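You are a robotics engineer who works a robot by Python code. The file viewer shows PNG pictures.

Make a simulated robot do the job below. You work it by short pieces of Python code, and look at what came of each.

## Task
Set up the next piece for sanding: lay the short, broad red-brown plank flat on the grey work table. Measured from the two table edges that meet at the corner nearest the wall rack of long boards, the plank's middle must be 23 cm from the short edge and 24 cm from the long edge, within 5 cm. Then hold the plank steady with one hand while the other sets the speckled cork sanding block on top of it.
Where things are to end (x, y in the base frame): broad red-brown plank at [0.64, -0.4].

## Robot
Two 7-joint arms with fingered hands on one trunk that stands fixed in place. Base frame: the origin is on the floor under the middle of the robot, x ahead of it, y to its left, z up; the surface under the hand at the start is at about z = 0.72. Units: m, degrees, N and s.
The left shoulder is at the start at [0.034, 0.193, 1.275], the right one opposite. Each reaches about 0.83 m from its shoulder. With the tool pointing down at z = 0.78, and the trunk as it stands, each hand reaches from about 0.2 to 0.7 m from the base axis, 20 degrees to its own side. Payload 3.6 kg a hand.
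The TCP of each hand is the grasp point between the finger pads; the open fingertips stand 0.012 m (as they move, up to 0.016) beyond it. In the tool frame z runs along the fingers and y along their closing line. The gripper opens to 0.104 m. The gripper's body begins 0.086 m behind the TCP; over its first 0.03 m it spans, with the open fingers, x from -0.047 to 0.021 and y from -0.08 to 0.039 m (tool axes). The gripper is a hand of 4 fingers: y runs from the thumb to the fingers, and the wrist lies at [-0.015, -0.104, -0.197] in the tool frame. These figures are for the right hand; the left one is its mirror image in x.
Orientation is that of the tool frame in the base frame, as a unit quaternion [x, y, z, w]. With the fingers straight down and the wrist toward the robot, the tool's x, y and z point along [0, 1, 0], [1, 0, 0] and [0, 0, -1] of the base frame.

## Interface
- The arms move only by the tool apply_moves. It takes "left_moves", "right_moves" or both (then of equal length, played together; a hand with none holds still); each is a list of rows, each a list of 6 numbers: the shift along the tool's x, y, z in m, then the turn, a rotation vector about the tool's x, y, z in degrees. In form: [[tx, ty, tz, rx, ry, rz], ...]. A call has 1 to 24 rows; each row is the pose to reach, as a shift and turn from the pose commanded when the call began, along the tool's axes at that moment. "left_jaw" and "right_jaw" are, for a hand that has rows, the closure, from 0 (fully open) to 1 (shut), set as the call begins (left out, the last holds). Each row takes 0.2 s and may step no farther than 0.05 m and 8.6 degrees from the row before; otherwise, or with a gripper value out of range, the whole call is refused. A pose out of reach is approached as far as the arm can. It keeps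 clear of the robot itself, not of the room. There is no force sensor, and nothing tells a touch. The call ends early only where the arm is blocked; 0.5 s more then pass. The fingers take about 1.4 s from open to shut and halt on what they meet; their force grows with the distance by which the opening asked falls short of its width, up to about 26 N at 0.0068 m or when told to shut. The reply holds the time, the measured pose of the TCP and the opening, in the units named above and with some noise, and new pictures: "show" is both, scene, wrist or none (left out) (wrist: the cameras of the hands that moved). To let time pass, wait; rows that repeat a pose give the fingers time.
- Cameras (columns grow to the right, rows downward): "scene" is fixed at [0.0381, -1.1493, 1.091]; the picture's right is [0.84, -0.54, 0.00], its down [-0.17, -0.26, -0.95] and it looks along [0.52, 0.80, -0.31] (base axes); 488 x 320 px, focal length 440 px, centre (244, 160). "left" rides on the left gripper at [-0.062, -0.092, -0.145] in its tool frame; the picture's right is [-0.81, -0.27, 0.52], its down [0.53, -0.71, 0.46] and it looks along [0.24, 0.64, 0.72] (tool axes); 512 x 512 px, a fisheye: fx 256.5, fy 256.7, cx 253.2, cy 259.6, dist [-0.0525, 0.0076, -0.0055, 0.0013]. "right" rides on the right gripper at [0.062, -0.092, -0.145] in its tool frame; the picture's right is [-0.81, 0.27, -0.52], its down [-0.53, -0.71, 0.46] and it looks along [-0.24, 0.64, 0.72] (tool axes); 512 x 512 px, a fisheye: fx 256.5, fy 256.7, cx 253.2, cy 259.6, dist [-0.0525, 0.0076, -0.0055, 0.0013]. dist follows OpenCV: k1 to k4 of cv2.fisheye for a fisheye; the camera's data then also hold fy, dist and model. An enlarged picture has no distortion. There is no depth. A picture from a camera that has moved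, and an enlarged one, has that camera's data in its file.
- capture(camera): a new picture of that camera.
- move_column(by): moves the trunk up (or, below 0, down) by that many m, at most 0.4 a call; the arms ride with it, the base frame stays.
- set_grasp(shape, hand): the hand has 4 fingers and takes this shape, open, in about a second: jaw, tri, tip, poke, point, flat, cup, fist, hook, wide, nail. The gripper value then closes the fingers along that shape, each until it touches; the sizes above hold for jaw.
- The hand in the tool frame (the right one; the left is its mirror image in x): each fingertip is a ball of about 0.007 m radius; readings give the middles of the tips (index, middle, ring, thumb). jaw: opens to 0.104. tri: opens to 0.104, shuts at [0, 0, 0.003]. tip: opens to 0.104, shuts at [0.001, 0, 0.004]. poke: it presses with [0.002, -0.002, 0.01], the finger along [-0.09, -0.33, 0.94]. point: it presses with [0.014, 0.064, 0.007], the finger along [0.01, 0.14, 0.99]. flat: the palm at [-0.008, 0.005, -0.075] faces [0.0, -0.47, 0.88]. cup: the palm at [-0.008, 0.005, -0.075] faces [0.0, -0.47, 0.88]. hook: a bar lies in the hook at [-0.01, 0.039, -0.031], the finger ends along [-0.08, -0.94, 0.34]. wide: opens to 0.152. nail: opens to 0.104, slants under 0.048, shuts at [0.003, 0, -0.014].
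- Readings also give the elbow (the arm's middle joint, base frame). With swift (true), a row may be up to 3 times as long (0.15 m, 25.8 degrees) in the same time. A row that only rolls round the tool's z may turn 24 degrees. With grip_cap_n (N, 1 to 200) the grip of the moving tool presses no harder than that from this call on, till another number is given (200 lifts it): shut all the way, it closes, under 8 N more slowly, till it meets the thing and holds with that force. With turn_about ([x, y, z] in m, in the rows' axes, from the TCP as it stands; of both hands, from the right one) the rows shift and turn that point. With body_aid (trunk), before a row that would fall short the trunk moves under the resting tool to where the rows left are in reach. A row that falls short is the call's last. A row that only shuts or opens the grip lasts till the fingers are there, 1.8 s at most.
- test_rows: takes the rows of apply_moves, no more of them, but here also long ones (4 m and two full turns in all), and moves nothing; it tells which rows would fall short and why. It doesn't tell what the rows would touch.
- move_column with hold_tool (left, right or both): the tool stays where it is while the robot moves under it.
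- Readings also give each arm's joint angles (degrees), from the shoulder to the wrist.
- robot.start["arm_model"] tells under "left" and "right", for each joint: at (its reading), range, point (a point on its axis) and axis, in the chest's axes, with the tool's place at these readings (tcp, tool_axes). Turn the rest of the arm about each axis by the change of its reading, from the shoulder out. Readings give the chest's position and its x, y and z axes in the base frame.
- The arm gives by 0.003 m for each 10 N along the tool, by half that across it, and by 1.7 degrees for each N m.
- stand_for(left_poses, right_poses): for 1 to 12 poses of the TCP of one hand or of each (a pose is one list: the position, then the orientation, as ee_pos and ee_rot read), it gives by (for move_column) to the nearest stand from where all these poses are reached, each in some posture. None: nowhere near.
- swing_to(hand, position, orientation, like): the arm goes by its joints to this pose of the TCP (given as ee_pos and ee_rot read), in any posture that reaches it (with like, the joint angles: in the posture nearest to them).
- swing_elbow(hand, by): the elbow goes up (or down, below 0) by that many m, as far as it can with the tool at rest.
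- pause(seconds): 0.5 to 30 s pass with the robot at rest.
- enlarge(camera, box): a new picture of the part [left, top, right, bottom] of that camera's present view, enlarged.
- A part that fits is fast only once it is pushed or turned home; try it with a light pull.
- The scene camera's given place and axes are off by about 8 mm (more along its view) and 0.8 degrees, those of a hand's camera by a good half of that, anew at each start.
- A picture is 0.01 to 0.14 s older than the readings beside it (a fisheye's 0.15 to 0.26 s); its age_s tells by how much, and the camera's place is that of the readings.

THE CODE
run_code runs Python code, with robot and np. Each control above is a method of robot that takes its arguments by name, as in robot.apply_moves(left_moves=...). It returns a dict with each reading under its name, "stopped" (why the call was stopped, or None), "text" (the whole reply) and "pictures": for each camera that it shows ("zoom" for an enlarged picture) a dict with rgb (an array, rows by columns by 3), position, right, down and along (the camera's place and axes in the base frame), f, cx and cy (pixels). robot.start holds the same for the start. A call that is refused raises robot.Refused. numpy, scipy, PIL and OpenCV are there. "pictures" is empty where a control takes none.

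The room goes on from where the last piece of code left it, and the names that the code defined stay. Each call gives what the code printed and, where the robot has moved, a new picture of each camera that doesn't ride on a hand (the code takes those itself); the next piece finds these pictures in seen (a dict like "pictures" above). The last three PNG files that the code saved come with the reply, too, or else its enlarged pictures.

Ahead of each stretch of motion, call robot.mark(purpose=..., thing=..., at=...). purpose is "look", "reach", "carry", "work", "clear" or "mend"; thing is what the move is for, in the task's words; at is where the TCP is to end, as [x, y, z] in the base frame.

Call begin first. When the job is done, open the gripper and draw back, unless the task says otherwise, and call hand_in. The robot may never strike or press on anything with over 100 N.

Request:
begin()

```text
The code runs in /workdir/runs/start0.
time_s: 0.0
left_ee_pos: [0.5441, 0.0266, 0.9727]
left_ee_rot: [0.707, 0.707, 0.0, -0.001]
left_width: 0.1039
left_shape: jaw
left_fingertips: [[-0.0055, 0.058, 0.0027], [0.0113, 0.0597, 0.0037], [0.0274, 0.0598, -0.0003], [0.0007, -0.0589, 0.0018]]
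left_joint angles: [61.8, 15.6, -49.8, 96.0, 17.1, -89.9, 49.5]
left_elbow: [0.2658, 0.256, 1.0781]
right_ee_pos: [0.2657, -0.3659, 0.9726]
right_ee_rot: [0.707, 0.707, 0.0, -0.001]
right_width: 0.1036
right_shape: jaw
right_fingertips: [[0.0056, 0.0583, 0.0037], [-0.0117, 0.0588, 0.0037], [-0.0273, 0.0591, -0.0002], [0.0001, -0.0594, 0.0022]]
right_joint angles: [-31.8, 39.4, 44.4, 142.1, 52.3, -69.5, 10.3]
right_elbow: [-0.12, -0.4061, 1.1064]
trunk travel left (down, up): [-0.498, 0.038]
chest position: [0.0133, -0.0002, 1.2805]
chest axes: [[0.9631, 0.0002, -0.2693], [-0.0002, 1.0, 0.0], [0.2693, 0.0001, 0.9631]]
at 0 s; pictures: scene
```

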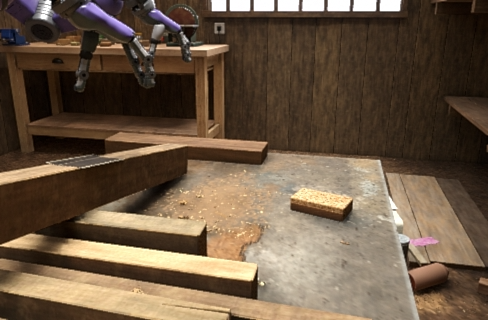

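```python
import numpy as np, json
from PIL import Image
print({k:v for k,v in robot.start.items() if k not in ('pictures','text')})
P={}
for c in ['scene','left','right']:
    r=robot.capture(camera=c)
    p=r['pictures'][c]; P[c]=p
    print(c,{k:v for k,v in p.items() if k!='rgb'})
    im=Image.fromarray(p['rgb'])
    im.resize((im.width*2,im.height*2),Image.LANCZOS).save(f'{c}0.png')
```

```text
{'stopped': None, 'time_s': 0.0, 'left_ee_pos': [0.5441, 0.0266, 0.9727], 'left_ee_rot': [0.707, 0.707, 0.0, -0.001], 'left_width': 0.1039, 'left_shape': 'jaw', 'left_fingertips': [[-0.0055, 0.058, 0.0027], [0.0113, 0.0597, 0.0037], [0.0274, 0.0598, -0.0003], [0.0007, -0.0589, 0.0018]], 'left_joint angles': [61.8, 15.6, -49.8, 96.0, 17.1, -89.9, 49.5], 'left_elbow': [0.2658, 0.256, 1.0781], 'right_ee_pos': [0.2657, -0.3659, 0.9726], 'right_ee_rot': [0.707, 0.707, 0.0, -0.001], 'right_width': 0.1036, 'right_shape': 'jaw', 'right_fingertips': [[0.0056, 0.0583, 0.0037], [-0.0117, 0.0588, 0.0037], [-0.0273, 0.0591, -0.0002], [0.0001, -0.0594, 0.0022]], 'right_joint angles': [-31.8, 39.4, 44.4, 142.1, 52.3, -69.5, 10.3], 'right_elbow': [-0.12, -0.4061, 1.1064], 'trunk travel left (down, up)': [-0.498, 0.038], 'chest position': [0.0133, -0.0002, 1.2805], 'chest axes': [[0.9631, 0.0002, -0.2693], [-0.0002, 1.0, 0.0], [0.2693, 0.0001, 0.9631]], 'arm_model': {'left': {'at': [61.78, 15.64, -49.85, 95.96, 17.06, -89.93, 49.48], 'range': [[-66.0, 170.0], [-23.0, 147.0], [-147.0, 147.0], [2.0, 144.0], [-164.0, 164.0], [-115.0, 115.0], [-172.0, 172.0]], 'point': [[0.02, 0.1246, 0.0], [0.02, 0.1926, 0.0], [0.0994, 0.2178, -0.0426], [0.2989, 0.2552, -0.1283], [0.3615, 0.1908, -0.0926], [0.439, 0.0419, 0.0083], [0.4826, 0.0419, -0.0251]], 'axis': [[0.0, -1.0, 0.0], [0.4729, 0.0, 0.8811], [-0.8485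, -0.2695, 0.4554], [-0.2083, -0.6209, -0.7557], [-0.3956, 0.7601, -0.5155], [-0.4615, -0.6498, -0.6039], [-0.7945, -0.0001, 0.6073]], 'slides': [False, False, False, False, False, False, False], 'tcp': [0.5926, 0.0269, -0.1535], 'tool_axes': [[-0.0002, 1.0, -0.0001], [0.9631, 0.0002, 0.269], [0.269, 0.0, -0.9631]]}, 'right': {'at': [-31.8, 39.4, 44.43, 142.13, 52.33, -69.45, 10.34], 'range': [[-66.0, 170.0], [-23.0, 147.0], [-147.0, 147.0], [2.0, 144.0], [-164.0, 164.0], [-115.0, 115.0], [-172.0, 172.0]], 'point': [[0.02, -0.1246, 0.0], [0.02, -0.1926, 0.0], [-0.0181, -0.252, -0.0615], [-0.0825, -0.4064, -0.2049], [0.0068, -0.4147, -0.1687], [0.1708, -0.3816, -0.067], [0.2145, -0.3815, -0.1004]], 'axis': [[0.0, -1.0, 0.0], [-0.8499, 0.0, 0.527], [-0.4072, -0.6348, -0.6567], [-0.3561, -0.5518, 0.7541], [0.8377, 0.169, 0.5193], [0.11, -0.9836, 0.1427], [0.7949, 0.0008, -0.6068]], 'slides': [False, False, False, False, False, False, False], 'tcp': [0.3246, -0.3664, -0.2288], 'tool_axes': [[-0.0011, 1.0, 0.0], [0.963, 0.001, 0.2696], [0.2696, 0.0003, -0.963]]}}}
scene {'position': array([ 0.0381, -1.1493,  1.091 ]), 'right': array([ 0.8401, -0.5424,  0.    ]), 'down': array([-0.1676, -0.2595, -0.9511]), 'along': array([ 0.5159,  0.799 , -0.3089]), 'f': 439.6, 'cx': 244.0, 'cy': 160.0, 'age_s': 0.017}
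left {'position': array([ 0.4533, -0.0353,  1.1176]), 'right': array([-0.2743, -0.8107, -0.5173]), 'down': array([-0.7144,  0.5319, -0.4547]), 'along': array([ 0.6438,  0.2447, -0.725 ]), 'f': 256.5, 'cx': 253.2, 'cy': 259.6, 'fy': 256.7, 'dist': array([-0.0525,  0.0076, -0.0055,  0.0013]), 'model': 'fisheye', 'age_s': 0.173}
right {'position': array([ 0.1745, -0.3059,  1.1179]), 'right': array([ 0.2772, -0.8101,  0.5167]), 'down': array([-0.7119, -0.5342, -0.4558]), 'along': array([ 0.6452, -0.2415, -0.7248]), 'f': 256.5, 'cx': 253.2, 'cy': 259.6, 'fy': 256.7, 'dist': array([-0.0525,  0.0076, -0.0055,  0.0013]), 'model': 'fisheye', 'age_s': 0.207}
at 0 s; pictures: scene0.png, left0.png, right0.png
```

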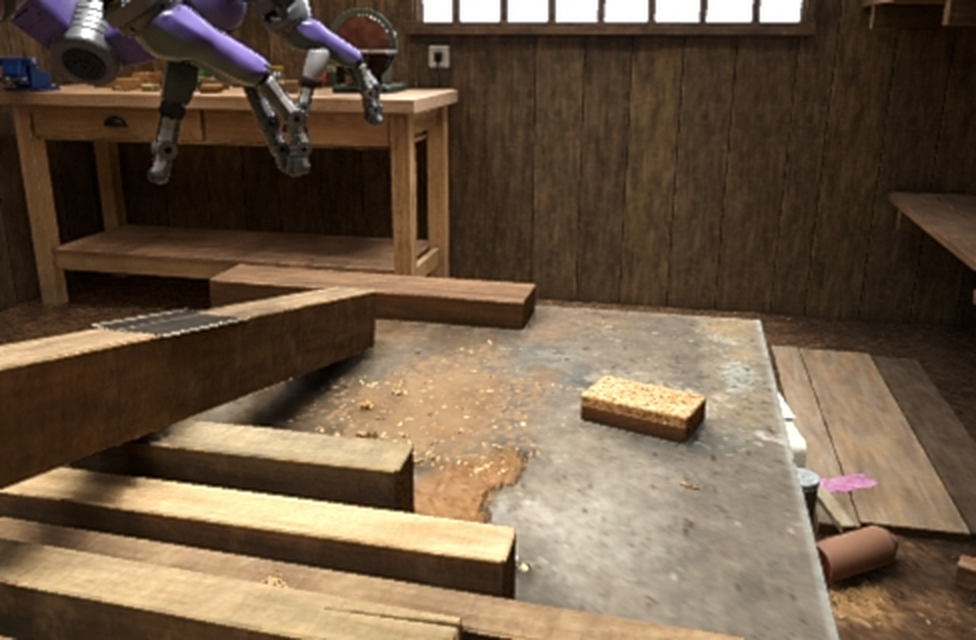

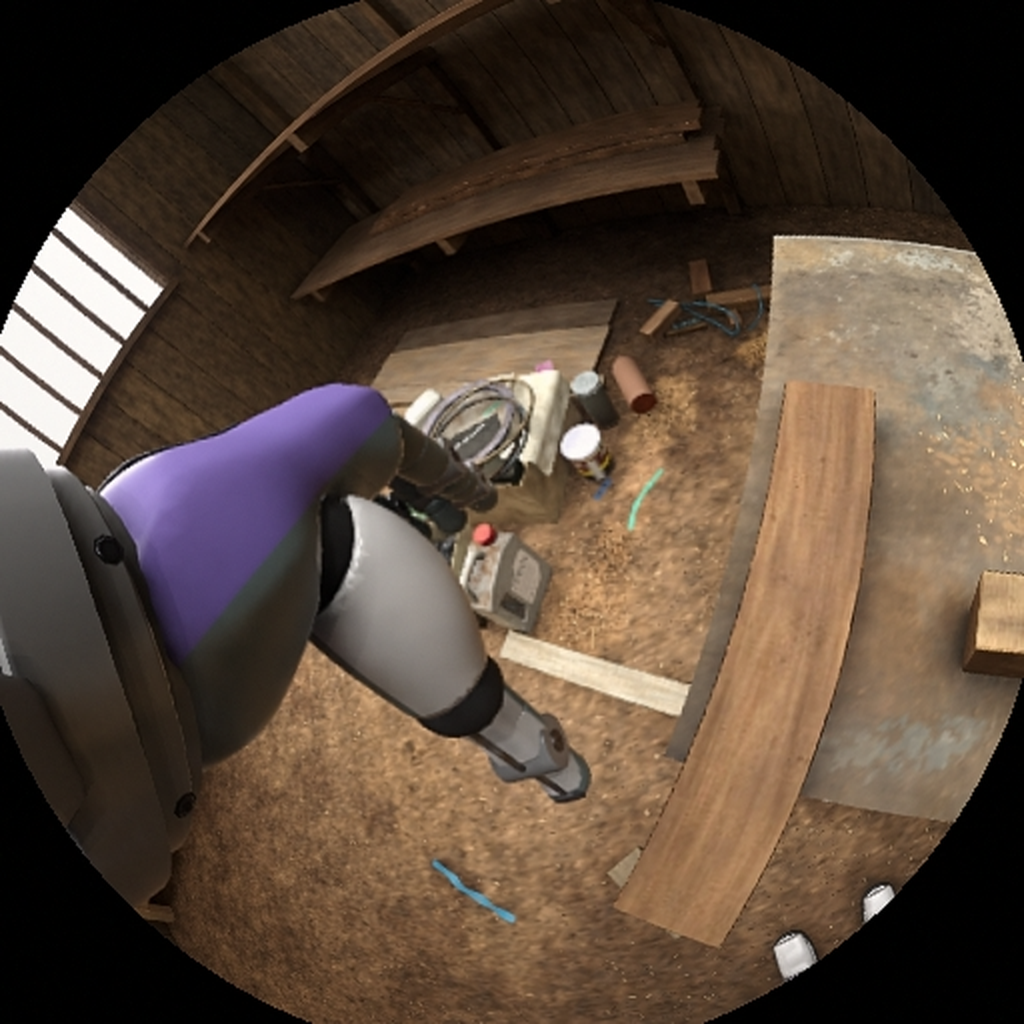

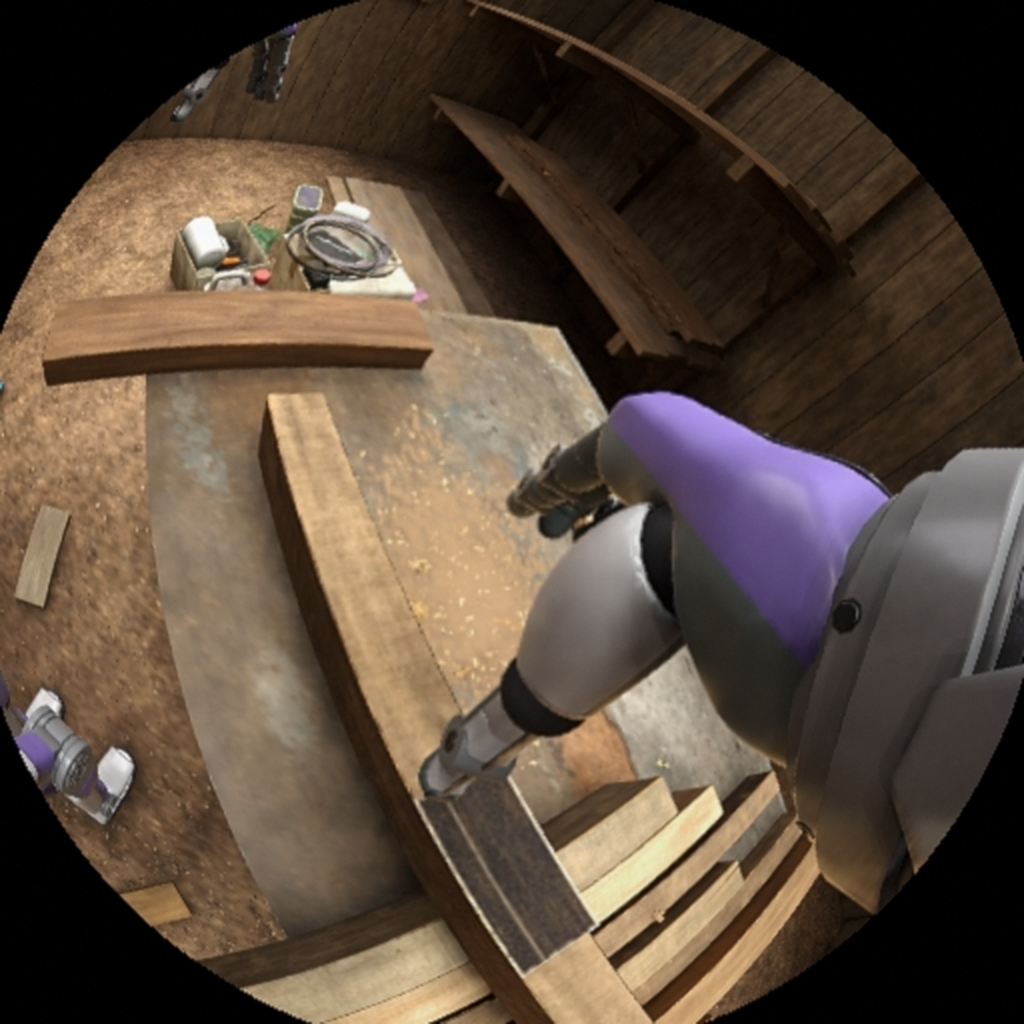

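```python
import cv2
from scipy.spatial.transform import Rotation as Rot
def axes(p):
    return np.array([p['right'],p['down'],p['along']],float)
def ray(p,u,v):
    if p.get('model')=='fisheye':
        x=(u-p['cx'])/p['f']; y=(v-p['cy'])/p['fy']; td=np.hypot(x,y); th=td; k=p['dist']
        for _ in range(30):
            th=td/(1+k[0]*th**2+k[1]*th**4+k[2]*th**6+k[3]*th**8)
        d=np.array([np.sin(th)*x/td,np.sin(th)*y/td,np.cos(th)])
    else:
        d=np.array([(u-p['cx'])/p['f'],(v-p['cy'])/p['f'],1.0])
    d=axes(p).T@d
    return d/np.linalg.norm(d)
def onz(p,u,v,z):
    d=ray(p,u,v); o=np.array(p['position'])
    return o+d*(z-o[2])/d[2]
def proj(p,X):
    X=np.asarray(X,float); c=(X-p['position'])@axes(p).T
    if p.get('model')=='fisheye':
        r=np.hypot(c[...,0],c[...,1]); th=np.arctan2(r,c[...,2]); k=p['dist']
        td=th*(1+k[0]*th**2+k[1]*th**4+k[2]*th**6+k[3]*th**8)
        return np.stack([p['cx']+p['f']*td*c[...,0]/r,p['cy']+p['fy']*td*c[...,1]/r],-1)
    return np.stack([p['cx']+p['f']*c[...,0]/c[...,2],p['cy']+p['f']*c[...,1]/c[...,2]],-1)
def tri(obs):
    A=np.zeros((3,3));b=np.zeros(3)
    for p,u,v in obs:
        d=ray(p,u,v);M=np.eye(3)-np.outer(d,d);A+=M;b+=M@p['position']
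    X=np.linalg.solve(A,b)
    return X,[np.round(proj(p,X)-[u,v],1) for p,u,v in obs]
def top(p,z,xr=(0.0,1.0),yr=(-1.0,0.1),s=900,name=None,grid=0.1):
    xs=np.arange(xr[1],xr[0],-1/s); ys=np.arange(yr[1],yr[0],-1/s)
    X,Y=np.meshgrid(xs,ys,indexing='ij')
    uv=proj(p,np.stack([X,Y,np.full_like(X,z)],-1)).astype(np.float32)
    im=cv2.remap(p['rgb'],uv[...,0],uv[...,1],cv2.INTER_CUBIC)
    im=np.ascontiguousarray(im)
    for x in np.arange(np.ceil(xr[0]/grid-1e-6)*grid,xr[1],grid):
        r=int(round((xr[1]-x)*s)); cv2.putText(im,f'{x:.2f}',(0,r),0,0.4,(0,255,255),1)
        for y in np.arange(np.ceil(yr[0]/grid-1e-6)*grid,yr[1],grid):
            c=int(round((yr[1]-y)*s)); cv2.drawMarker(im,(c,r),(0,255,255),cv2.MARKER_CROSS,7,1)
    for y in np.arange(np.ceil(yr[0]/grid-1e-6)*grid,yr[1],grid):
        c=int(round((yr[1]-y)*s)); cv2.putText(im,f'{y:.2f}',(c-15,12),0,0.4,(0,255,255),1)
    if name: Image.fromarray(im).save(name)
    return im
L,Rr,S=P['left'],P['right'],P['scene']
# plank corners (pixel coordinates at 2x)
def h(u,v): return ((u+0.5)/2-0.5,(v+0.5)/2-0.5)
print('plank top far-right', tri([(L,*h(875,391)),(Rr,*h(433,349)),(S,*h(524,299))]))
print('plank top far-left', tri([(L,*h(786,381)),(Rr,*h(415,302)),(S,*h(535,284))]))
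print('plank top near-right', tri([(L,*h(721,946)),(Rr,*h(42,362)),(S,*h(210,279))]))
print('plank top near-left', tri([(L,*h(615,907)),(Rr,*h(55,303)),(S,*h(240,264))]))
print('table far-left', tri([(L,*h(774,236)),(Rr,*h(558,327)),(S,*h(761,320))]))
for c in P: top(P[c],0.72,name=f'top_{c}.png')
```

```text
plank top far-right (array([ 0.65842303, -0.26687562,  0.76316266]), [array([0.8, 0.6]), array([ 1.9, -3. ]), array([-1.2,  2.5])])
plank top far-left (array([ 0.72108611, -0.20782468,  0.76151517]), [array([1.3, 1.2]), array([ 1.2, -2.6]), array([-0.2,  1.7])])
plank top near-right (array([0.34880694, 0.04972152, 0.76323626]), [array([1.8, 0.9]), array([ 1.3, -4.5]), array([-1.1,  2.2])])
plank top near-left (array([0.40931454, 0.11161251, 0.76339565]), [array([0.8, 1.3]), array([ 2.4, -3.8]), array([-1.5,  1.9])])
table far-left (array([ 0.96173128, -0.39893197,  0.72244617]), [array([0.7, 1.1]), array([ 0.8, -1.2]), array([0.1, 0.6])])
at 0 s; pictures: top_scene.png, top_left.png, top_right.png
```

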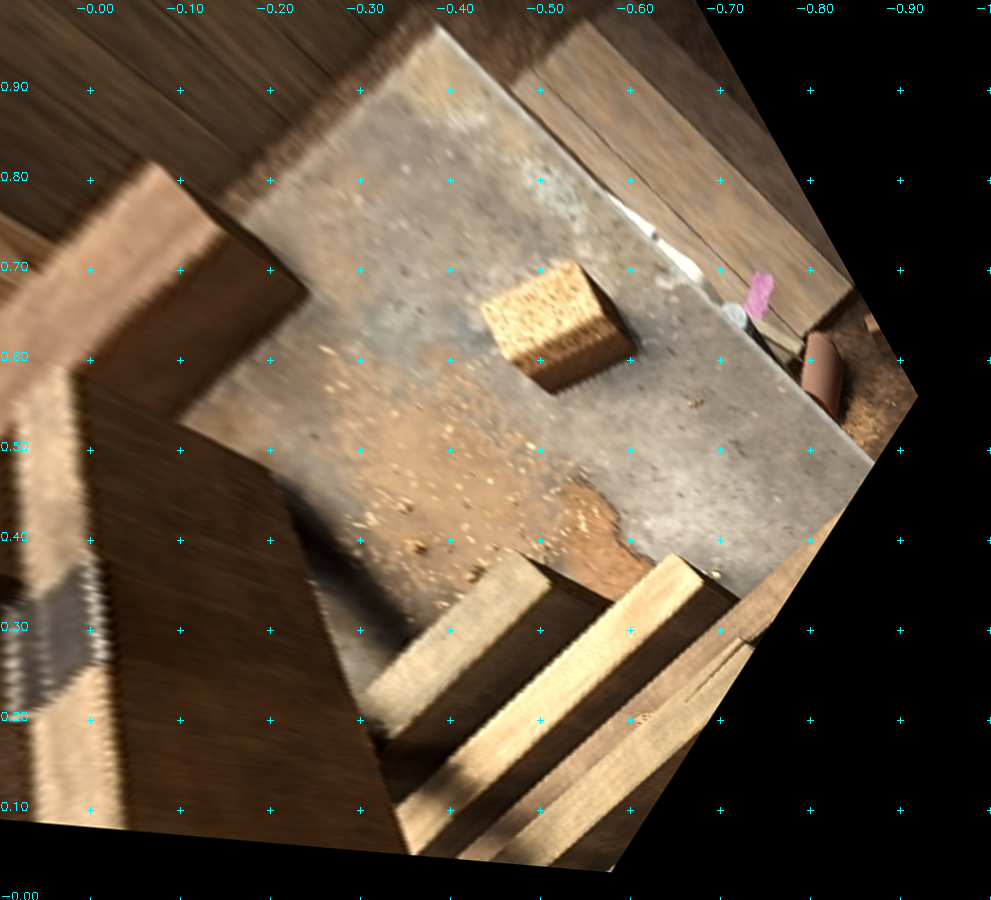

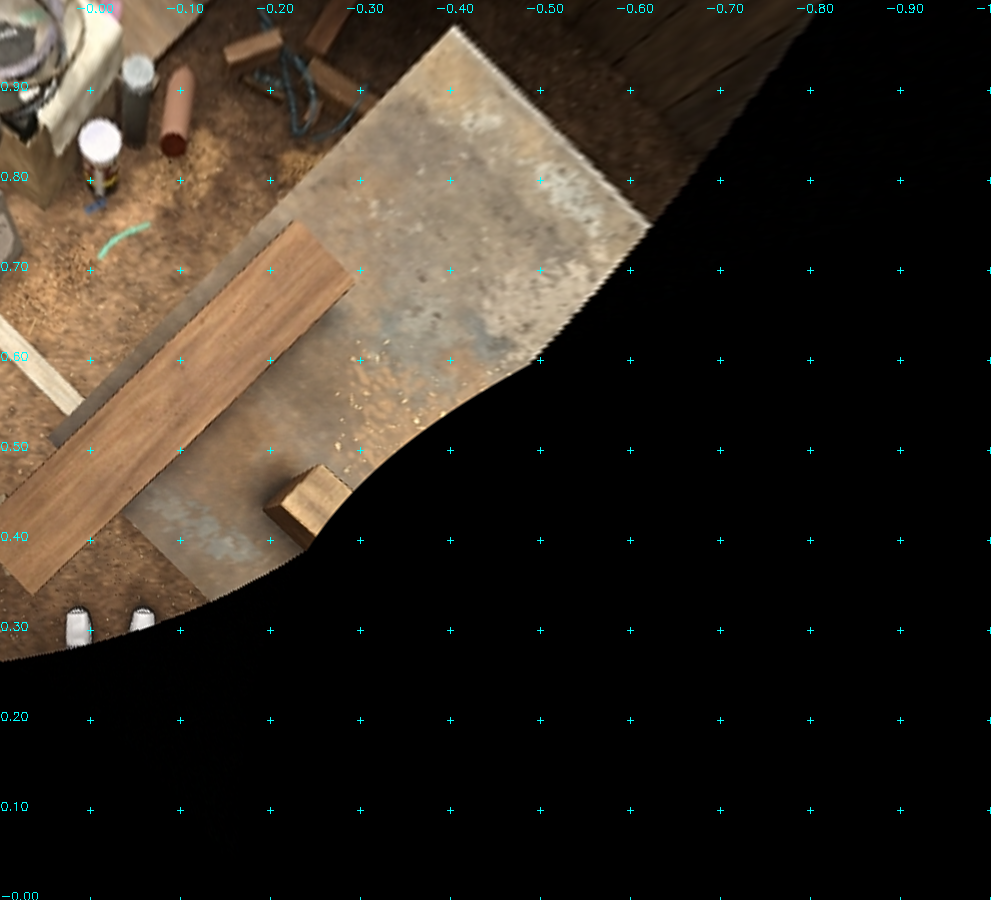

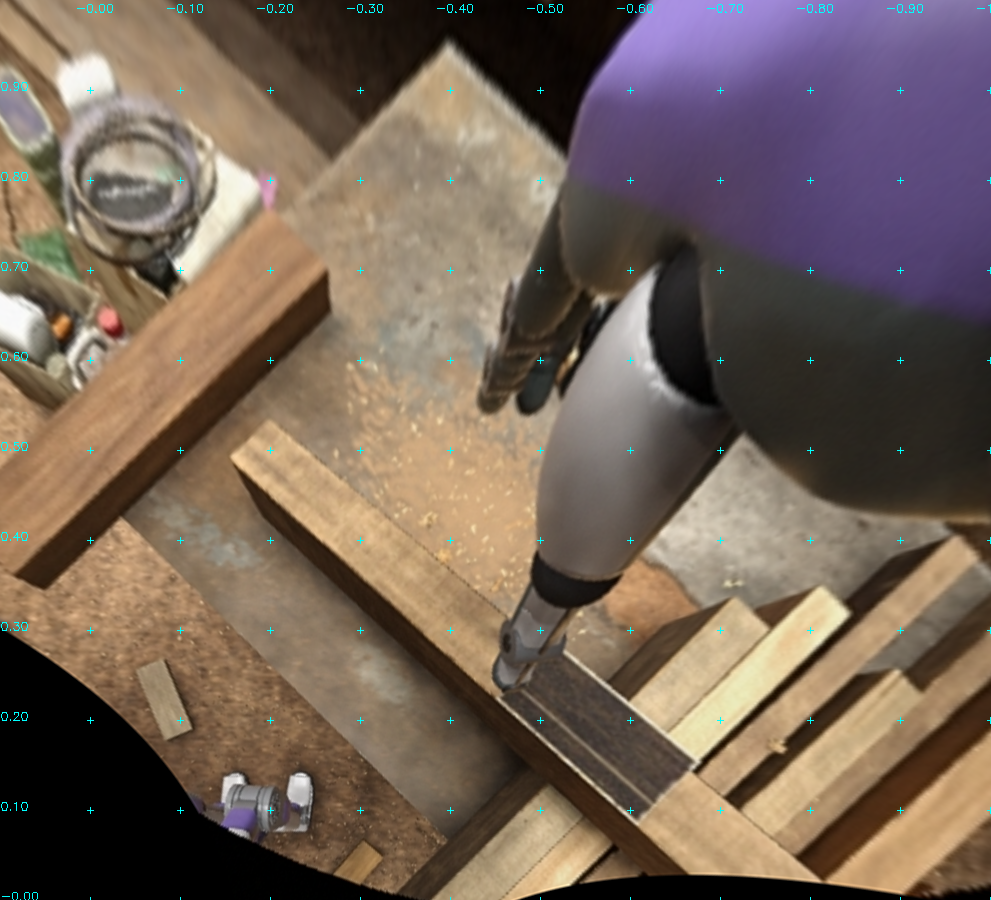

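```python
Z={}
def enl(cam,box,name):
    r=robot.enlarge(camera=cam,box=box); p=r['pictures']['zoom']; Z[name]=p
    print(name,p['rgb'].shape,{k:v for k,v in p.items() if k!='rgb'})
    Image.fromarray(p['rgb']).save(name+'.png'); return p
enl('scene',[275,170,370,235],'z_cork')
enl('scene',[95,115,285,205],'z_beam')
enl('right',[100,130,240,270],'z_beamR')
```

```text
z_cork (320, 488, 3) {'position': array([ 0.0381, -1.1493,  1.091 ]), 'right': array([ 0.8401, -0.5424,  0.    ]), 'down': array([-0.1676, -0.2595, -0.9511]), 'along': array([ 0.5159,  0.799 , -0.3089]), 'f': 2164.2, 'cx': -142.5, 'cy': -49.2, 'age_s': 0.017}
z_beam (320, 488, 3) {'position': array([ 0.0381, -1.1493,  1.091 ]), 'right': array([ 0.8401, -0.5424,  0.    ]), 'down': array([-0.1676, -0.2595, -0.9511]), 'along': array([ 0.5159,  0.799 , -0.3089]), 'f': 1129.1, 'cx': 382.7, 'cy': 160.0, 'age_s': 0.017}
z_beamR (512, 512, 3) {'position': array([ 0.1745, -0.3059,  1.1179]), 'right': array([ 0.2772, -0.8101,  0.5167]), 'down': array([-0.7119, -0.5342, -0.4558]), 'along': array([ 0.6452, -0.2415, -0.7248]), 'f': 684.6, 'cx': 547.1, 'cy': 470.9, 'age_s': 0.207}
at 0 s; pictures: z_cork.png, z_beam.png, z_beamR.png
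```

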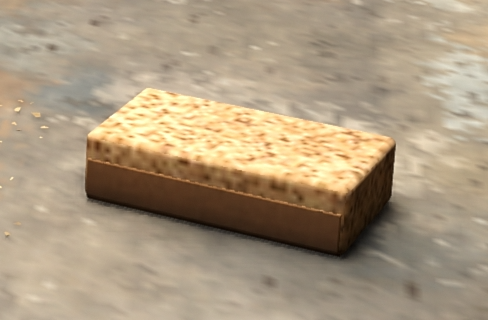

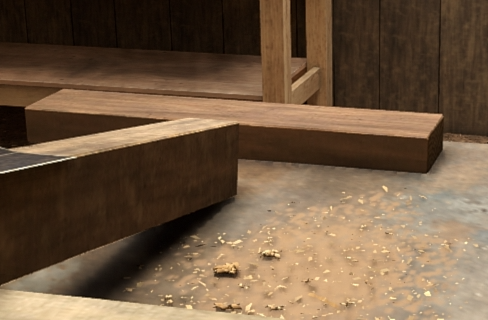

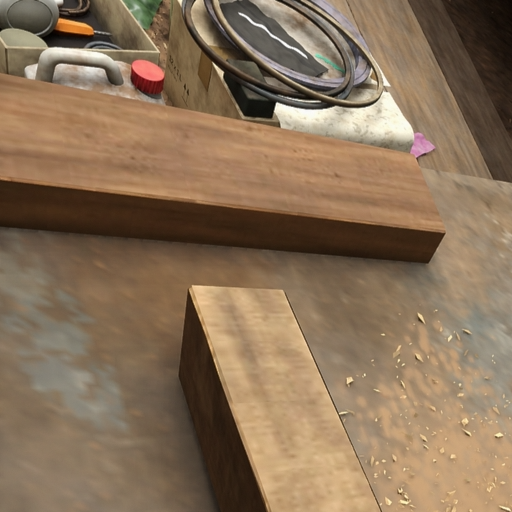

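```python
np.set_printoptions(precision=3,suppress=True)
zc=Z['z_cork']
for n,uv in dict(bl=(86,197),bm=(341,255),br=(391,200)).items(): print(n,onz(zc,*uv,0.72))
for z in (0.75,0.755):
  for n,uv in dict(tl=(87,136),tm=(345,192),tr=(397,138),tb=(146,87)).items(): print(z,n,onz(zc,*uv,z))
print('beam top right',tri([(Z['z_beamR'],284,290),(Z['z_beam'],238,122),(L,*h(984,571))]))
print('beam top left',tri([(Z['z_beamR'],190,286),(Z['z_beam'],188,118),(L,*h(972,648))]))
print('beam bottom right',onz(Z['z_beam'],237,194,0.72),'left',onz(Z['z_beamR'],179,375,0.72), onz(L,*h(962,670),0.72))
print('plank bottom far right',onz(Z['z_beam'],427,173,0.72),onz(Z['z_beamR'],428,263,0.72))
for uv in [(875,391),(786,381),(721,946),(615,907)]: print(onz(L,*h(*uv),0.762))
print('table', onz(L,*h(774,236),0.72), onz(L,*h(668,756),0.72),onz(L,*h(975,255),0.72),onz(L,*h(950,821),0.72))
def quat(yaw,pitch=0,roll=0):
    R0=np.array([[0,1,0],[1,0,0],[0,0,-1]],float).T
    return (Rot.from_euler('z',yaw,degrees=True)*Rot.from_matrix(R0)*Rot.from_euler('xy',[pitch,roll],degrees=True)).as_quat()
def pose(p,*a): return [float(x) for x in list(p)+list(quat(*a))]
for nm,kw in dict(
  r_pick=dict(right_poses=[pose([0.535,-0.08,0.74],45)]),
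  r_place=dict(right_poses=[pose([0.64,-0.40,0.74],45)]),
  r_place0=dict(right_poses=[pose([0.64,-0.40,0.74],0)]),
  r_place20=dict(right_poses=[pose([0.64,-0.40,0.74],20)]),
  r_cork=dict(right_poses=[pose([0.62,-0.53,0.74],-60)]),
  r_cork2=dict(right_poses=[pose([0.62,-0.53,0.74],30)]),
  l_pick=dict(left_poses=[pose([0.535,-0.08,0.74],45)]),
  l_pick2=dict(left_poses=[pose([0.535,-0.08,0.74],-135)]),
  l_hold=dict(left_poses=[pose([0.52,-0.28,0.76],-45)]),
  l_hold2=dict(left_poses=[pose([0.62,-0.25,0.76],-45)]),
  l_place=dict(left_poses=[pose([0.64,-0.40,0.76],-45)]),
  ).items():
    try: print(nm,robot.stand_for(**kw)['text'])
    except Exception as e: print(nm,'ERR',e)
```

```text
bl [ 0.559 -0.516  0.72 ]
bm [ 0.608 -0.612  0.72 ]
br [ 0.662 -0.586  0.72 ]
0.75 tl [ 0.554 -0.521  0.75 ]
0.75 tm [ 0.602 -0.617  0.75 ]
0.75 tr [ 0.658 -0.59   0.75 ]
0.75 tb [ 0.609 -0.492  0.75 ]
0.755 tl [ 0.547 -0.53   0.755]
0.755 tm [ 0.594 -0.625  0.755]
0.755 tr [ 0.649 -0.598  0.755]
0.755 tb [ 0.601 -0.502  0.755]
beam top right (array([ 0.476, -0.218,  0.793]), [array([ 2.8, -9. ]), array([-1. ,  4.6]), array([1.3, 0.8])])
beam top left (array([ 0.442, -0.18 ,  0.791]), [array([  1.5, -12.2]), array([-1.2,  5.8]), array([1.9, 0.4])])
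beam bottom right [ 0.48  -0.203  0.72 ] left [ 0.427 -0.192  0.72 ] [ 0.434 -0.191  0.72 ]
plank bottom far right [ 0.672 -0.251  0.72 ] [ 0.653 -0.27   0.72 ]
[ 0.661 -0.267  0.762]
[ 0.725 -0.208  0.762]
[0.351 0.052 0.762]
[0.412 0.113 0.762]
table [ 0.971 -0.404  0.72 ] [0.512 0.046 0.72 ] [ 0.746 -0.616  0.72 ] [ 0.335 -0.131  0.72 ]
r_pick by: -0.1
r_place by: -0.4
r_place0 by: -0.3
r_place20 by: -0.4
r_cork by: -0.4
r_cork2 by: -0.4
l_pick by: -0.3
l_pick2 by: -0.4
l_hold by: -0.4
l_hold2 by: -0.4
l_place by: None
at 0 s; pictures: scene
```

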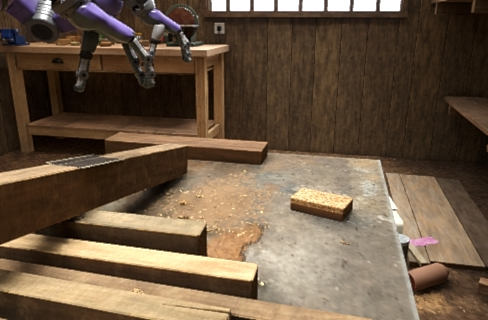

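```python
from scipy.optimize import least_squares
AM=robot.start['arm_model']
def fk(hand,q,cp,cR):
    m=AM[hand]; Rm=np.eye(3); t=np.zeros(3); pts=[]
    for i in range(7):
        a=np.array(m['axis'][i]);a=a/np.linalg.norm(a);p=np.array(m['point'][i])
        pts.append(Rm@p+t)
        Ri=Rot.from_rotvec(a*np.radians(q[i]-m['at'][i])).as_matrix()
        t=Rm@(p-Ri@p)+t; Rm=Rm@Ri
    tcp=Rm@np.array(m['tcp'])+t; T=Rm@np.array(m['tool_axes']).T
    return cR@tcp+cp, cR@T, np.array([cR@p+cp for p in pts])
cp0=np.array(robot.start['chest position']); cR0=np.array(robot.start['chest axes']).T
for hd in ('left','right'):
    a=fk(hd,AM[hd]['at'],cp0,cR0); print(hd,a[0],a[2])
def ik(hand,pos,Rt,cp,cR,q0,w=0.0005,margin=3):
    rg=np.array(AM[hand]['range']); lo=rg[:,0]+margin; hi=rg[:,1]-margin
    q0=np.clip(q0,lo+1e-3,hi-1e-3)
    def f(q):
        p,T,_=fk(hand,q,cp,cR)
        return np.r_[(p-pos)*10,Rot.from_matrix(Rt.T@T).as_rotvec()*2,(q-q0)*w*0.1]
    s=least_squares(f,q0,bounds=(lo,hi),max_nfev=60)
    p,T,pts=fk(hand,s.x,cp,cR)
    return s.x,np.linalg.norm(p-pos),np.degrees(Rot.from_matrix(Rt.T@T).magnitude()),pts
def RM(*a): return Rot.from_quat(quat(*a)).as_matrix()
print(RM(45,0,20)[:,2],RM(45,0,-20)[:,2],RM(0,20,0)[:,2])
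for roll in (0,-15,-25,-35):
    for nm,p,yaw in (('pick',[0.537,-0.078,0.742],44.5),('place',[0.645,-0.405,0.742],44.5),('place38',[0.645,-0.405,0.742],38),('cork',[0.603,-0.56,0.737],27)):
        out=[]
        for dz in (-0.1,-0.2,-0.3,-0.4):
            q,e,ea,pts=ik('right',np.array(p),RM(yaw,0,roll),cp0+[0,0,dz],cR0,np.array([50,30,20,60,0,-40,-10.]))
            out.append(f'{dz}:{e:.3f}/{ea:.0f}')
        print(roll,nm,out,robot.stand_for(right_poses=[pose(p,yaw,0,roll)])['text'])
```

```text
left [0.543 0.027 0.973] [[0.033 0.124 1.275]
 [0.033 0.192 1.275]
 [0.098 0.218 1.213]
 [0.267 0.255 1.076]
 [0.336 0.191 1.094]
 [0.438 0.042 1.17 ]
 [0.471 0.042 1.126]]
right [ 0.264 -0.367  0.973] [[ 0.033 -0.125  1.275]
 [ 0.033 -0.193  1.275]
 [-0.021 -0.252  1.226]
 [-0.121 -0.407  1.105]
 [-0.025 -0.415  1.116]
 [ 0.16  -0.382  1.17 ]
 [ 0.193 -0.382  1.126]]
[-0.242  0.242 -0.94 ] [ 0.242 -0.242 -0.94 ] [-0.342  0.    -0.94 ]
0 pick ['-0.1:0.000/0', '-0.2:0.000/0', '-0.3:0.000/0', '-0.4:0.000/0'] by: -0.1
0 place ['-0.1:0.033/9', '-0.2:0.017/5', '-0.3:0.010/3', '-0.4:0.011/3'] by: -0.4
0 place38 ['-0.1:0.028/7', '-0.2:0.011/3', '-0.3:0.004/1', '-0.4:0.005/2'] by: -0.4
0 cork ['-0.1:0.047/12', '-0.2:0.029/8', '-0.3:0.021/6', '-0.4:0.021/7'] by: None
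-15 pick ['-0.1:0.000/0', '-0.2:0.000/0', '-0.3:0.000/0', '-0.4:0.000/0'] by: -0.1
-15 place ['-0.1:0.011/3', '-0.2:0.000/0', '-0.3:0.000/0', '-0.4:0.000/0'] by: -0.4
-15 place38 ['-0.1:0.006/1', '-0.2:0.000/0', '-0.3:0.000/0', '-0.4:0.000/0'] by: -0.4
-15 cork ['-0.1:0.027/6', '-0.2:0.007/2', '-0.3:0.000/0', '-0.4:0.000/0'] by: -0.4
-25 pick ['-0.1:0.000/0', '-0.2:0.000/0', '-0.3:0.000/0', '-0.4:0.000/0'] by: -0.1
-25 place ['-0.1:0.000/0', '-0.2:0.000/0', '-0.3:0.000/0', '-0.4:0.000/0'] by: -0.3
-25 place38 ['-0.1:0.000/0', '-0.2:0.000/0', '-0.3:0.000/0', '-0.4:0.000/0'] by: -0.3
-25 cork ['-0.1:0.013/2', '-0.2:0.000/0', '-0.3:0.000/0', '-0.4:0.000/0'] by: -0.4
-35 pick ['-0.1:0.000/0', '-0.2:0.000/0', '-0.3:0.000/0', '-0.4:0.000/0'] by: -0.1
-35 place ['-0.1:0.000/0', '-0.2:0.000/0', '-0.3:0.000/0', '-0.4:0.000/0'] by: -0.3
-35 place38 ['-0.1:0.000/0', '-0.2:0.000/0', '-0.3:0.000/0', '-0.4:0.000/0'] by: -0.2
-35 cork ['-0.1:0.000/0', '-0.2:0.000/0', '-0.3:0.000/0', '-0.4:0.000/0'] by: -0.3
at 0 s; pictures: scene
```

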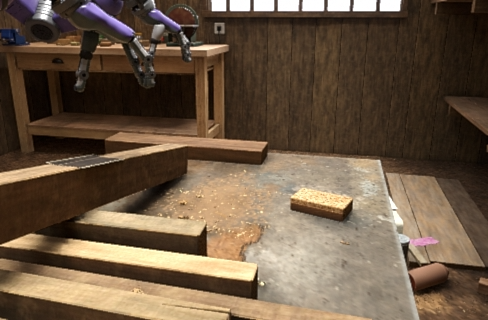

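```python
import time
t0=time.time()
def by(hand,p):
    r=robot.stand_for(**{hand+'_poses':[p]}); return r['text'].replace('by: ','')
for z in (0.74,):
    print(z,[(round(x,2),by('right',pose([x,-0.2,z],0))) for x in np.arange(0.56,0.80,0.015)])
print(time.time()-t0)
for dz in (0,-0.1,-0.2,-0.3,-0.4):
    for x in np.arange(0.5,0.9,0.005):
        q,e,ea,pts=ik('right',np.array([x,-0.2,0.74]),RM(0),cp0+[0,0,dz],cR0,np.array([50,30,20,60,0,-40,-10.]),margin=0.5)
        if e>0.001: print(dz,round(x,3),q); break
```

```text
0.74 [(np.float64(0.56), '-0.1'), (np.float64(0.58), '-0.1'), (np.float64(0.59), '-0.1'), (np.float64(0.61), '-0.1'), (np.float64(0.62), '-0.2'), (np.float64(0.64), '-0.2'), (np.float64(0.65), '-0.2'), (np.float64(0.67), '-0.3'), (np.float64(0.68), '-0.3'), (np.float64(0.7), '-0.3'), (np.float64(0.71), '-0.4'), (np.float64(0.73), '-0.4'), (np.float64(0.74), '-0.4'), (np.float64(0.76), '-0.4'), (np.float64(0.77), '-0.4'), (np.float64(0.79), '-0.4')]
1.0919139385223389
0 0.64 [ 67.077   4.928 -32.107  11.117  29.867 -23.479   2.781]
-0.1 0.695 [ 78.466   5.743 -43.045  11.142  40.307 -33.476   3.591]
-0.2 0.73 [ 88.464   5.796 -43.922  11.148  41.931 -43.012   3.048]
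-0.3 0.745 [ 97.947   5.706 -42.64   11.119  41.382 -52.564   2.466]
-0.4 0.74 [107.48    5.718 -42.363  11.144  41.652 -62.56    2.112]
at 0 s; pictures: scene
```

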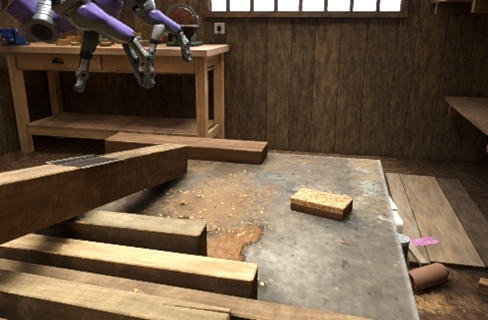

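```python
st=dict(robot.start)
def cur(hand,s=None):
    s=s or st
    return np.array(s[hand+'_ee_pos']),Rot.from_quat(s[hand+'_ee_rot']).as_matrix()
def rel(p0,R0,p,R):
    return [float(x) for x in np.r_[R0.T@(np.array(p)-p0),np.degrees(Rot.from_matrix(R0.T@R).as_rotvec())]]
p0,R0=cur('right')
for x in (0.54,0.58,0.62,0.66,0.72):
    r=robot.test_rows(right_moves=[rel(p0,R0,[x,-0.2,0.9],RM(0)),rel(p0,R0,[x,-0.2,0.74],RM(0))])
    print(x,r['text'],by('right',pose([x,-0.2,0.74],0)))
print([(round(float(x),2),by('right',pose([x,-0.2,0.74],0))) for x in np.arange(0.78,1.0,0.02)])
for z in (0.9,1.05):
    print(z,[(round(float(x),2),by('right',pose([x,-0.2,z],0))) for x in np.arange(0.62,0.92,0.02)])
```

```text
0.54 every row is in reach
right fingertips at the last pose, as now bent (base frame): [[0.598, -0.194, 0.738], [0.599, -0.211, 0.737], [0.599, -0.228, 0.741], [0.481, -0.201, 0.739]] -0.1
0.58 every row is in reach
right fingertips at the last pose, as now bent (base frame): [[0.638, -0.194, 0.738], [0.639, -0.211, 0.737], [0.639, -0.228, 0.741], [0.521, -0.2, 0.739]] -0.1
0.62 every row is in reach
right fingertips at the last pose, as now bent (base frame): [[0.678, -0.194, 0.738], [0.679, -0.211, 0.737], [0.679, -0.228, 0.741], [0.561, -0.2, 0.739]] -0.2
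0.66 right hand would fall short: row 2 (row 2: the arm is stretched; short by 0.033 m and 0.0 degrees; the last pose is in reach with the trunk moved by -0.1 m; with body_aid the robot looks for a place from which the rows are in reach)
right fingertips at the last pose, as now bent (base frame): [[0.718, -0.194, 0.738], [0.719, -0.211, 0.737], [0.719, -0.228, 0.741], [0.601, -0.2, 0.739]] -0.2
0.72 right hand would fall short: row 1, 2 (row 1: the arm is stretched; short by 0.005 m and 0.0 degrees; the last pose is in reach with the trunk moved by -0.2 m; with body_aid the robot looks for a place from which the rows are in reach)
right fingertips at the last pose, as now bent (base frame): [[0.778, -0.194, 0.738], [0.779, -0.211, 0.737], [0.779, -0.228, 0.741], [0.661, -0.2, 0.739]] -0.4
[(0.78, '-0.4'), (0.8, '-0.4'), (0.82, 'None'), (0.84, 'None'), (0.86, 'None'), (0.88, 'None'), (0.9, 'None'), (0.92, 'None'), (0.94, 'None'), (0.96, 'None'), (0.98, 'None')]
0.9 [(0.62, '-0.1'), (0.64, '-0.1'), (0.66, '-0.2'), (0.68, '-0.3'), (0.7, '-0.3'), (0.72, '-0.3'), (0.74, '-0.3'), (0.76, '-0.3'), (0.78, 'None'), (0.8, 'None'), (0.82, 'None'), (0.84, 'None'), (0.86, 'None'), (0.88, 'None'), (0.9, 'None'), (0.92, 'None')]
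1.05 [(0.62, '0.0'), (0.64, '-0.1'), (0.66, '-0.1'), (0.68, '-0.1'), (0.7, '-0.1'), (0.72, '-0.1'), (0.74, '-0.1'), (0.76, 'None'), (0.78, 'None'), (0.8, 'None'), (0.82, 'None'), (0.84, 'None'), (0.86, 'None'), (0.88, 'None'), (0.9, 'None'), (0.92, 'None')]
at 0 s; pictures: scene
```

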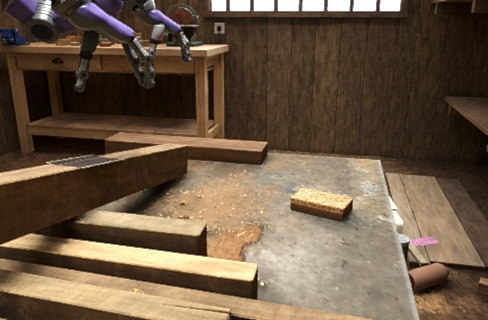

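```python
enl('scene',[0,135,135,215],'z_sand')
enl('left',[365,165,465,265],'z_pfar')
enl('left',[295,385,405,495],'z_pnear')
```

```text
z_sand (320, 488, 3) {'position': array([ 0.038, -1.149,  1.091]), 'right': array([ 0.84 , -0.542,  0.   ]), 'down': array([-0.168, -0.26 , -0.951]), 'along': array([ 0.516,  0.799, -0.309]), 'f': 1589.1, 'cx': 882.0, 'cy': 105.8, 'age_s': 0.017}
z_pfar (512, 512, 3) {'position': array([ 0.453, -0.035,  1.118]), 'right': array([-0.274, -0.811, -0.517]), 'down': array([-0.714,  0.532, -0.455]), 'along': array([ 0.644,  0.245, -0.725]), 'f': 644.4, 'cx': -303.9, 'cy': 428.4, 'age_s': 0.173}
z_pnear (512, 512, 3) {'position': array([ 0.453, -0.035,  1.118]), 'right': array([-0.274, -0.811, -0.517]), 'down': array([-0.714,  0.532, -0.455]), 'along': array([ 0.644,  0.245, -0.725]), 'f': 260.9, 'cx': -47.7, 'cy': -47.7, 'age_s': 0.173}
at 0 s; pictures: z_sand.png, z_pfar.png, z_pnear.png
```

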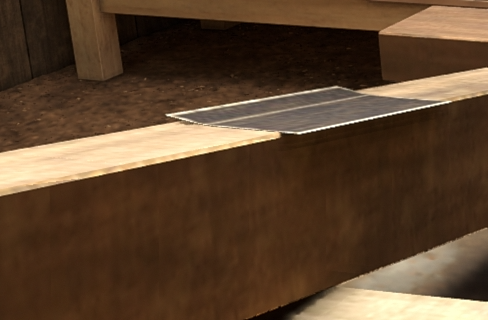

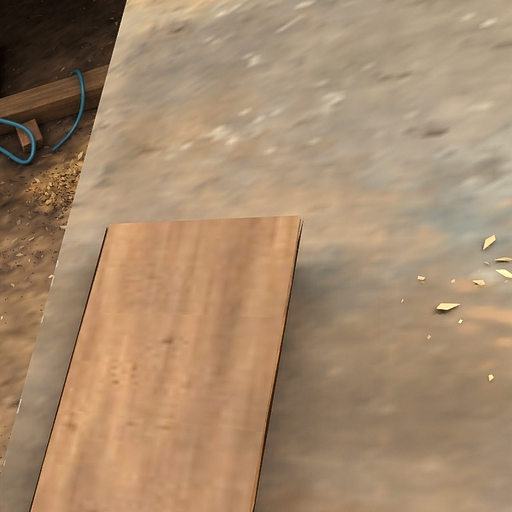

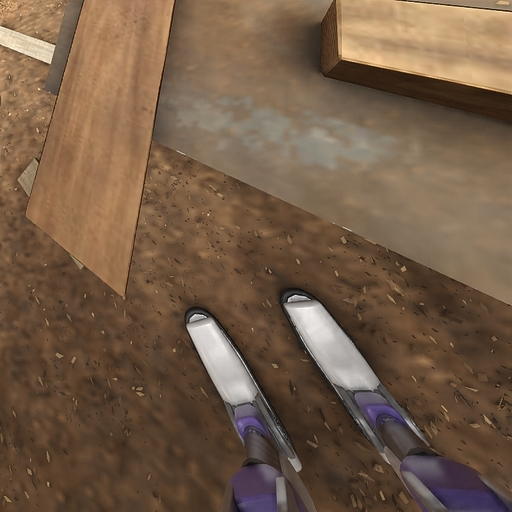

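```python
zs=Z['z_sand']
print('sand',tri([(zs,165,114),(Rr,*h(525,972))]),tri([(zs,299,133),(Rr,*h(594,924))]),tri([(zs,335,87),(Rr,*h(420,800))]))
C=np.array([onz(Z['z_pfar'],106,224,0.762),onz(Z['z_pfar'],302,216,0.762),onz(Z['z_pnear'],125,297,0.762),onz(Z['z_pnear'],25,216,0.762)])
print(C,C.mean(0),np.linalg.norm(C-np.roll(C,1,0),axis=1))
dd=(C[0]+C[1]-C[2]-C[3]); print(np.degrees(np.arctan2(dd[1],dd[0])))
print(proj(L,[[0.6,-0.56,0.74]]))
try: enl('left',[440,120,512,260],'z_corkL')
except Exception as e: print(e)
```

```text
sand (array([ 0.126, -0.48 ,  0.889]), [array([ 0.9, -0. ]), array([-0.1,  0.2])]) (array([ 0.165, -0.52 ,  0.885]), [array([-7.3,  1.6]), array([ 1.1, -1.9])]) (array([ 0.209, -0.401,  0.866]), [array([-4. ,  1.2]), array([ 1. , -1.4])])
[[ 0.725 -0.207  0.762]
 [ 0.661 -0.267  0.762]
 [ 0.351  0.052  0.762]
 [ 0.412  0.114  0.762]] [ 0.537 -0.077  0.762] [0.448 0.088 0.446 0.087]
-45.73502272473896
[[521.983 161.267]]
z_corkL (512, 512, 3) {'position': array([ 0.453, -0.035,  1.118]), 'right': array([-0.274, -0.811, -0.517]), 'down': array([-0.714,  0.532, -0.455]), 'along': array([ 0.644,  0.245, -0.725]), 'f': 238.5, 'cx': 0.5, 'cy': 511.2, 'age_s': 0.173}
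at 0 s; pictures: z_corkL.png
```

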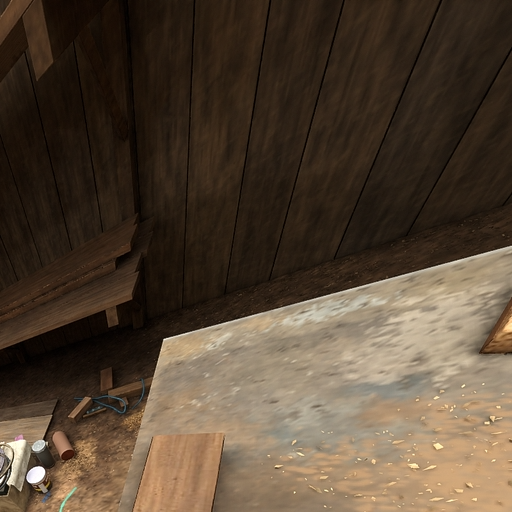

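```python
print('cork corner from left cam',onz(Z['z_corkL'],480,352,0.72))
B0=np.array([0.458,-0.2,0.792]);B1=np.array([0.05,-0.585,0.912])
def beam_clear(pts):
    best=9
    for a,b in ((pts[1],pts[3]),(pts[3],pts[5]),(pts[5],pts[6])):
        for t in np.linspace(0,1,12):
            x=a+(b-a)*t; s=np.clip((x-B0)@(B1-B0)/((B1-B0)@(B1-B0)),0,1)
            best=min(best,np.linalg.norm(x-(B0+s*(B1-B0))))
    return best
rng=np.random.default_rng(0)
def fam(hand,p,R,dz,n=14):
    rg=np.array(AM[hand]['range']); out=[]
    for i in range(n):
        q0=np.array([70,30,0,60,0,-30,0.])+rng.uniform(-1,1,7)*[30,30,70,30,70,40,60]
        q,e,ea,pts=ik(hand,np.array(p),R,cp0+[0,0,dz],cR0,q0)
        if e<0.001 and ea<0.5: out.append((pts[3][2],q,pts))
    out.sort(key=lambda t:t[0])
    if not out: print('   none'); return
    for o in (out[0],out[len(out)//2],out[-1]): print('   ',np.round(o[1]),'elbow',o[2][3],'clear %.3f'%beam_clear(o[2]))
d=np.array([np.cos(np.radians(-45.7)),np.sin(np.radians(-45.7)),0]); n=np.array([-d[1],d[0],0])
T=np.array([0.643,-0.403,0.742])
for dz in (0,-0.1):
    print('pick',dz); fam('right',[0.537,-0.077,0.74],RM(44.3,0,-20),dz)
for dz in (-0.15,-0.2):
    print('place',dz); fam('right',T,RM(44.3,0,-20),dz)
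    print('cork',dz); fam('right',[0.6,-0.565,0.735],RM(27,0,-30),dz)
print(RM(-135.7,0,40)[:,2])
for dz in (-0.15,-0.2,-0.25):
  for off,roll in ((-0.14,40),(-0.16,45)):
    print('left',dz,off,roll); fam('left',T+off*d,RM(-135.7,0,roll),dz)
```

```text
cork corner from left cam [ 0.608 -0.509  0.72 ]
pick 0
    [ 32.  -0. -16.  69.   9. -44. -38.] elbow [ 0.15  -0.184  0.985] clear 0.140
    [ 39.  13. -40.  69.  14. -41. -15.] elbow [ 0.177 -0.244  1.002] clear 0.140
    [ 57.  23. -76.  69.  17. -35.  18.] elbow [ 0.234 -0.29   1.055] clear 0.140
pick -0.1
    [ 32.  -1. -13.  89.   7. -64. -38.] elbow [ 0.147 -0.178  0.884] clear 0.140
    [ 37.  12. -30.  89.  14. -61. -21.] elbow [ 0.169 -0.243  0.898] clear 0.140
    [ 68.  32. -82.  89.  25. -48.  23.] elbow [ 0.256 -0.334  1.007] clear 0.140
place -0.15
    [ 66.  21.  15.  37.  33. -63. -85.] elbow [ 0.272 -0.312  0.961] clear 0.120
    [ 66.  31. -17.  37.  61. -55. -76.] elbow [ 0.259 -0.347  0.973] clear 0.124
    [ 98.  13. 136.  37. 106.  50.  55.] elbow [ 0.327 -0.281  1.066] clear 0.200
cork -0.15
    [ 62.  31.  21.  31.  34. -47. -87.] elbow [ 0.242 -0.363  0.966] clear 0.108
    [ 64.  45. -33.  31.  77. -35. -75.] elbow [ 0.224 -0.401  0.989] clear 0.123
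    [  90.   49. -122.   31.  -12.   19.   83.] elbow [ 0.245 -0.41   1.048] clear 0.172
place -0.2
    [ 65.  24.   9.  47.  37. -69. -76.] elbow [ 0.266 -0.323  0.912] clear 0.076
    [ 65.  32. -11.  47.  54. -63. -70.] elbow [ 0.254 -0.353  0.922] clear 0.078
    [ 76.  45. -56.  47.  87. -47. -63.] elbow [ 0.247 -0.396  0.971] clear 0.115
cork -0.2
    [ 60.  32.  18.  44.  33. -57. -78.] elbow [ 0.233 -0.367  0.909] clear 0.058
    [ 59.  44. -11.  44.  55. -48. -67.] elbow [ 0.211 -0.404  0.927] clear 0.066
    [ 84.  58. -87.  44. -74.  25. 119.] elbow [ 0.211 -0.441  1.006] clear 0.134
[ 0.449 -0.46  -0.766]
left -0.15 -0.14 40
   none
left -0.15 -0.16 45
   none
left -0.2 -0.14 40
   none
left -0.2 -0.16 45
   none
left -0.25 -0.14 40
   none
left -0.25 -0.16 45
    [  80.  -20.  -54.   32.   88.  -57. -123.] elbow [0.296 0.063 0.916] clear 0.094
    [ 81. -19. -61.  32. -85.  55.  57.] elbow [0.3   0.067 0.92 ] clear 0.094
    [  94.  -17. -103.   32.  -33.   43.   48.] elbow [0.315 0.073 0.962] clear 0.094
at 0 s; pictures: none, as the robot has not moved
```

```python
from scipy.spatial.transform import Slerp
from scipy.interpolate import CubicSpline, PchipInterpolator
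cmd={hd:cur(hd) for hd in ('left','right')}
def path(hand,wps,N):
    ps=[cmd[hand][0]]+[np.array(w[0],float) for w in wps]; Rs=[cmd[hand][1]]+[w[1] for w in wps]
    seg=[max(np.linalg.norm(ps[i+1]-ps[i]),0.33*Rot.from_matrix(Rs[i].T@Rs[i+1]).magnitude(),1e-4) for i in range(len(ps)-1)]
    s=np.r_[0,np.cumsum(seg)]; s/=s[-1]
    sp=PchipInterpolator(s,np.array(ps)); sl=Slerp(s,Rot.from_matrix(np.array(Rs)))
    t=np.arange(1,N+1)/N; u=np.clip(0.45*t+0.55*(3*t**2-2*t**3),0,1)
    return [(sp(x),sl(x).as_matrix()) for x in u]
def rows(hand,ps): return [rel(*cmd[hand],p,R) for p,R in ps]
def steps(hand,ps):
    a=[cmd[hand]]+ps
    return round(max(np.linalg.norm(a[i+1][0]-a[i][0]) for i in range(len(ps))),3),round(max(np.degrees(Rot.from_matrix(a[i][1].T@a[i+1][1]).magnitude()) for i in range(len(ps))),1)
def test(**ps):
    for hd in ps: print(hd,'max step',steps(hd,ps[hd]))
    print(robot.test_rows(**{hd+'_moves':rows(hd,p) for hd,p in ps.items()})['text'])
def report(r):
    global st
    st=r
    print('stopped:',r['stopped'],'t',r.get('time_s'))
    for hd in ('left','right'):
        p,R=cur(hd,r)
        print(hd,p,'err',p-cmd[hd][0],'rot err',np.degrees(Rot.from_matrix(R@cmd[hd][1].T).as_rotvec()).round(1),'w',r[hd+'_width'],'elbow',r[hd+'_elbow'],'q',r[hd+'_joint angles'])
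    print('chest',r['chest position'],r['chest axes'][0],r['trunk travel left (down, up)'])
def go(left=None,right=None,**kw):
    a={}
    if left: a['left_moves']=rows('left',left)
    if right: a['right_moves']=rows('right',right)
    r=robot.apply_moves(**a,**kw)
    if left: cmd['left']=left[-1]
    if right: cmd['right']=right[-1]
    report(r); return r
def snap(cam,name,k=2):
    p=robot.capture(camera=cam)['pictures'][cam]; Z[name]=p
    im=Image.fromarray(p['rgb']); im.resize((im.width*k,im.height*k),Image.LANCZOS).save(name+'.png'); return p
up=np.array([0,0,1.])
PC=np.array([0.537,-0.077,0.741])
RG=RM(44.3,0,-15)
G=PC-0.005*d; G[2]=0.739
pr=path('right',[(G+up*0.21,RG)],12)
pl=path('left',[([0.48,0.28,1.07],RM(-50,0,10))],12)
test(left=pl,right=pr)
print([round(float(np.linalg.norm(a[0]-b[0])),2) for a,b in zip(pl,pr)])
```

```text
left max step (np.float64(0.029), np.float64(5.4))
right max step (np.float64(0.042), np.float64(4.9))
every row is in reach
left fingertips at the last pose, as now bent (base frame): [[0.513, 0.233, 1.066], [0.526, 0.243, 1.068], [0.539, 0.252, 1.075], [0.442, 0.326, 1.068]]
right fingertips at the last pose, as now bent (base frame): [[0.571, -0.03, 0.945], [0.583, -0.041, 0.949], [0.594, -0.052, 0.957], [0.491, -0.115, 0.948]]
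[0.47, 0.46, 0.44, 0.42, 0.41, 0.39, 0.38, 0.38, 0.37, 0.37, 0.38, 0.38]
at 0 s; pictures: scene
```

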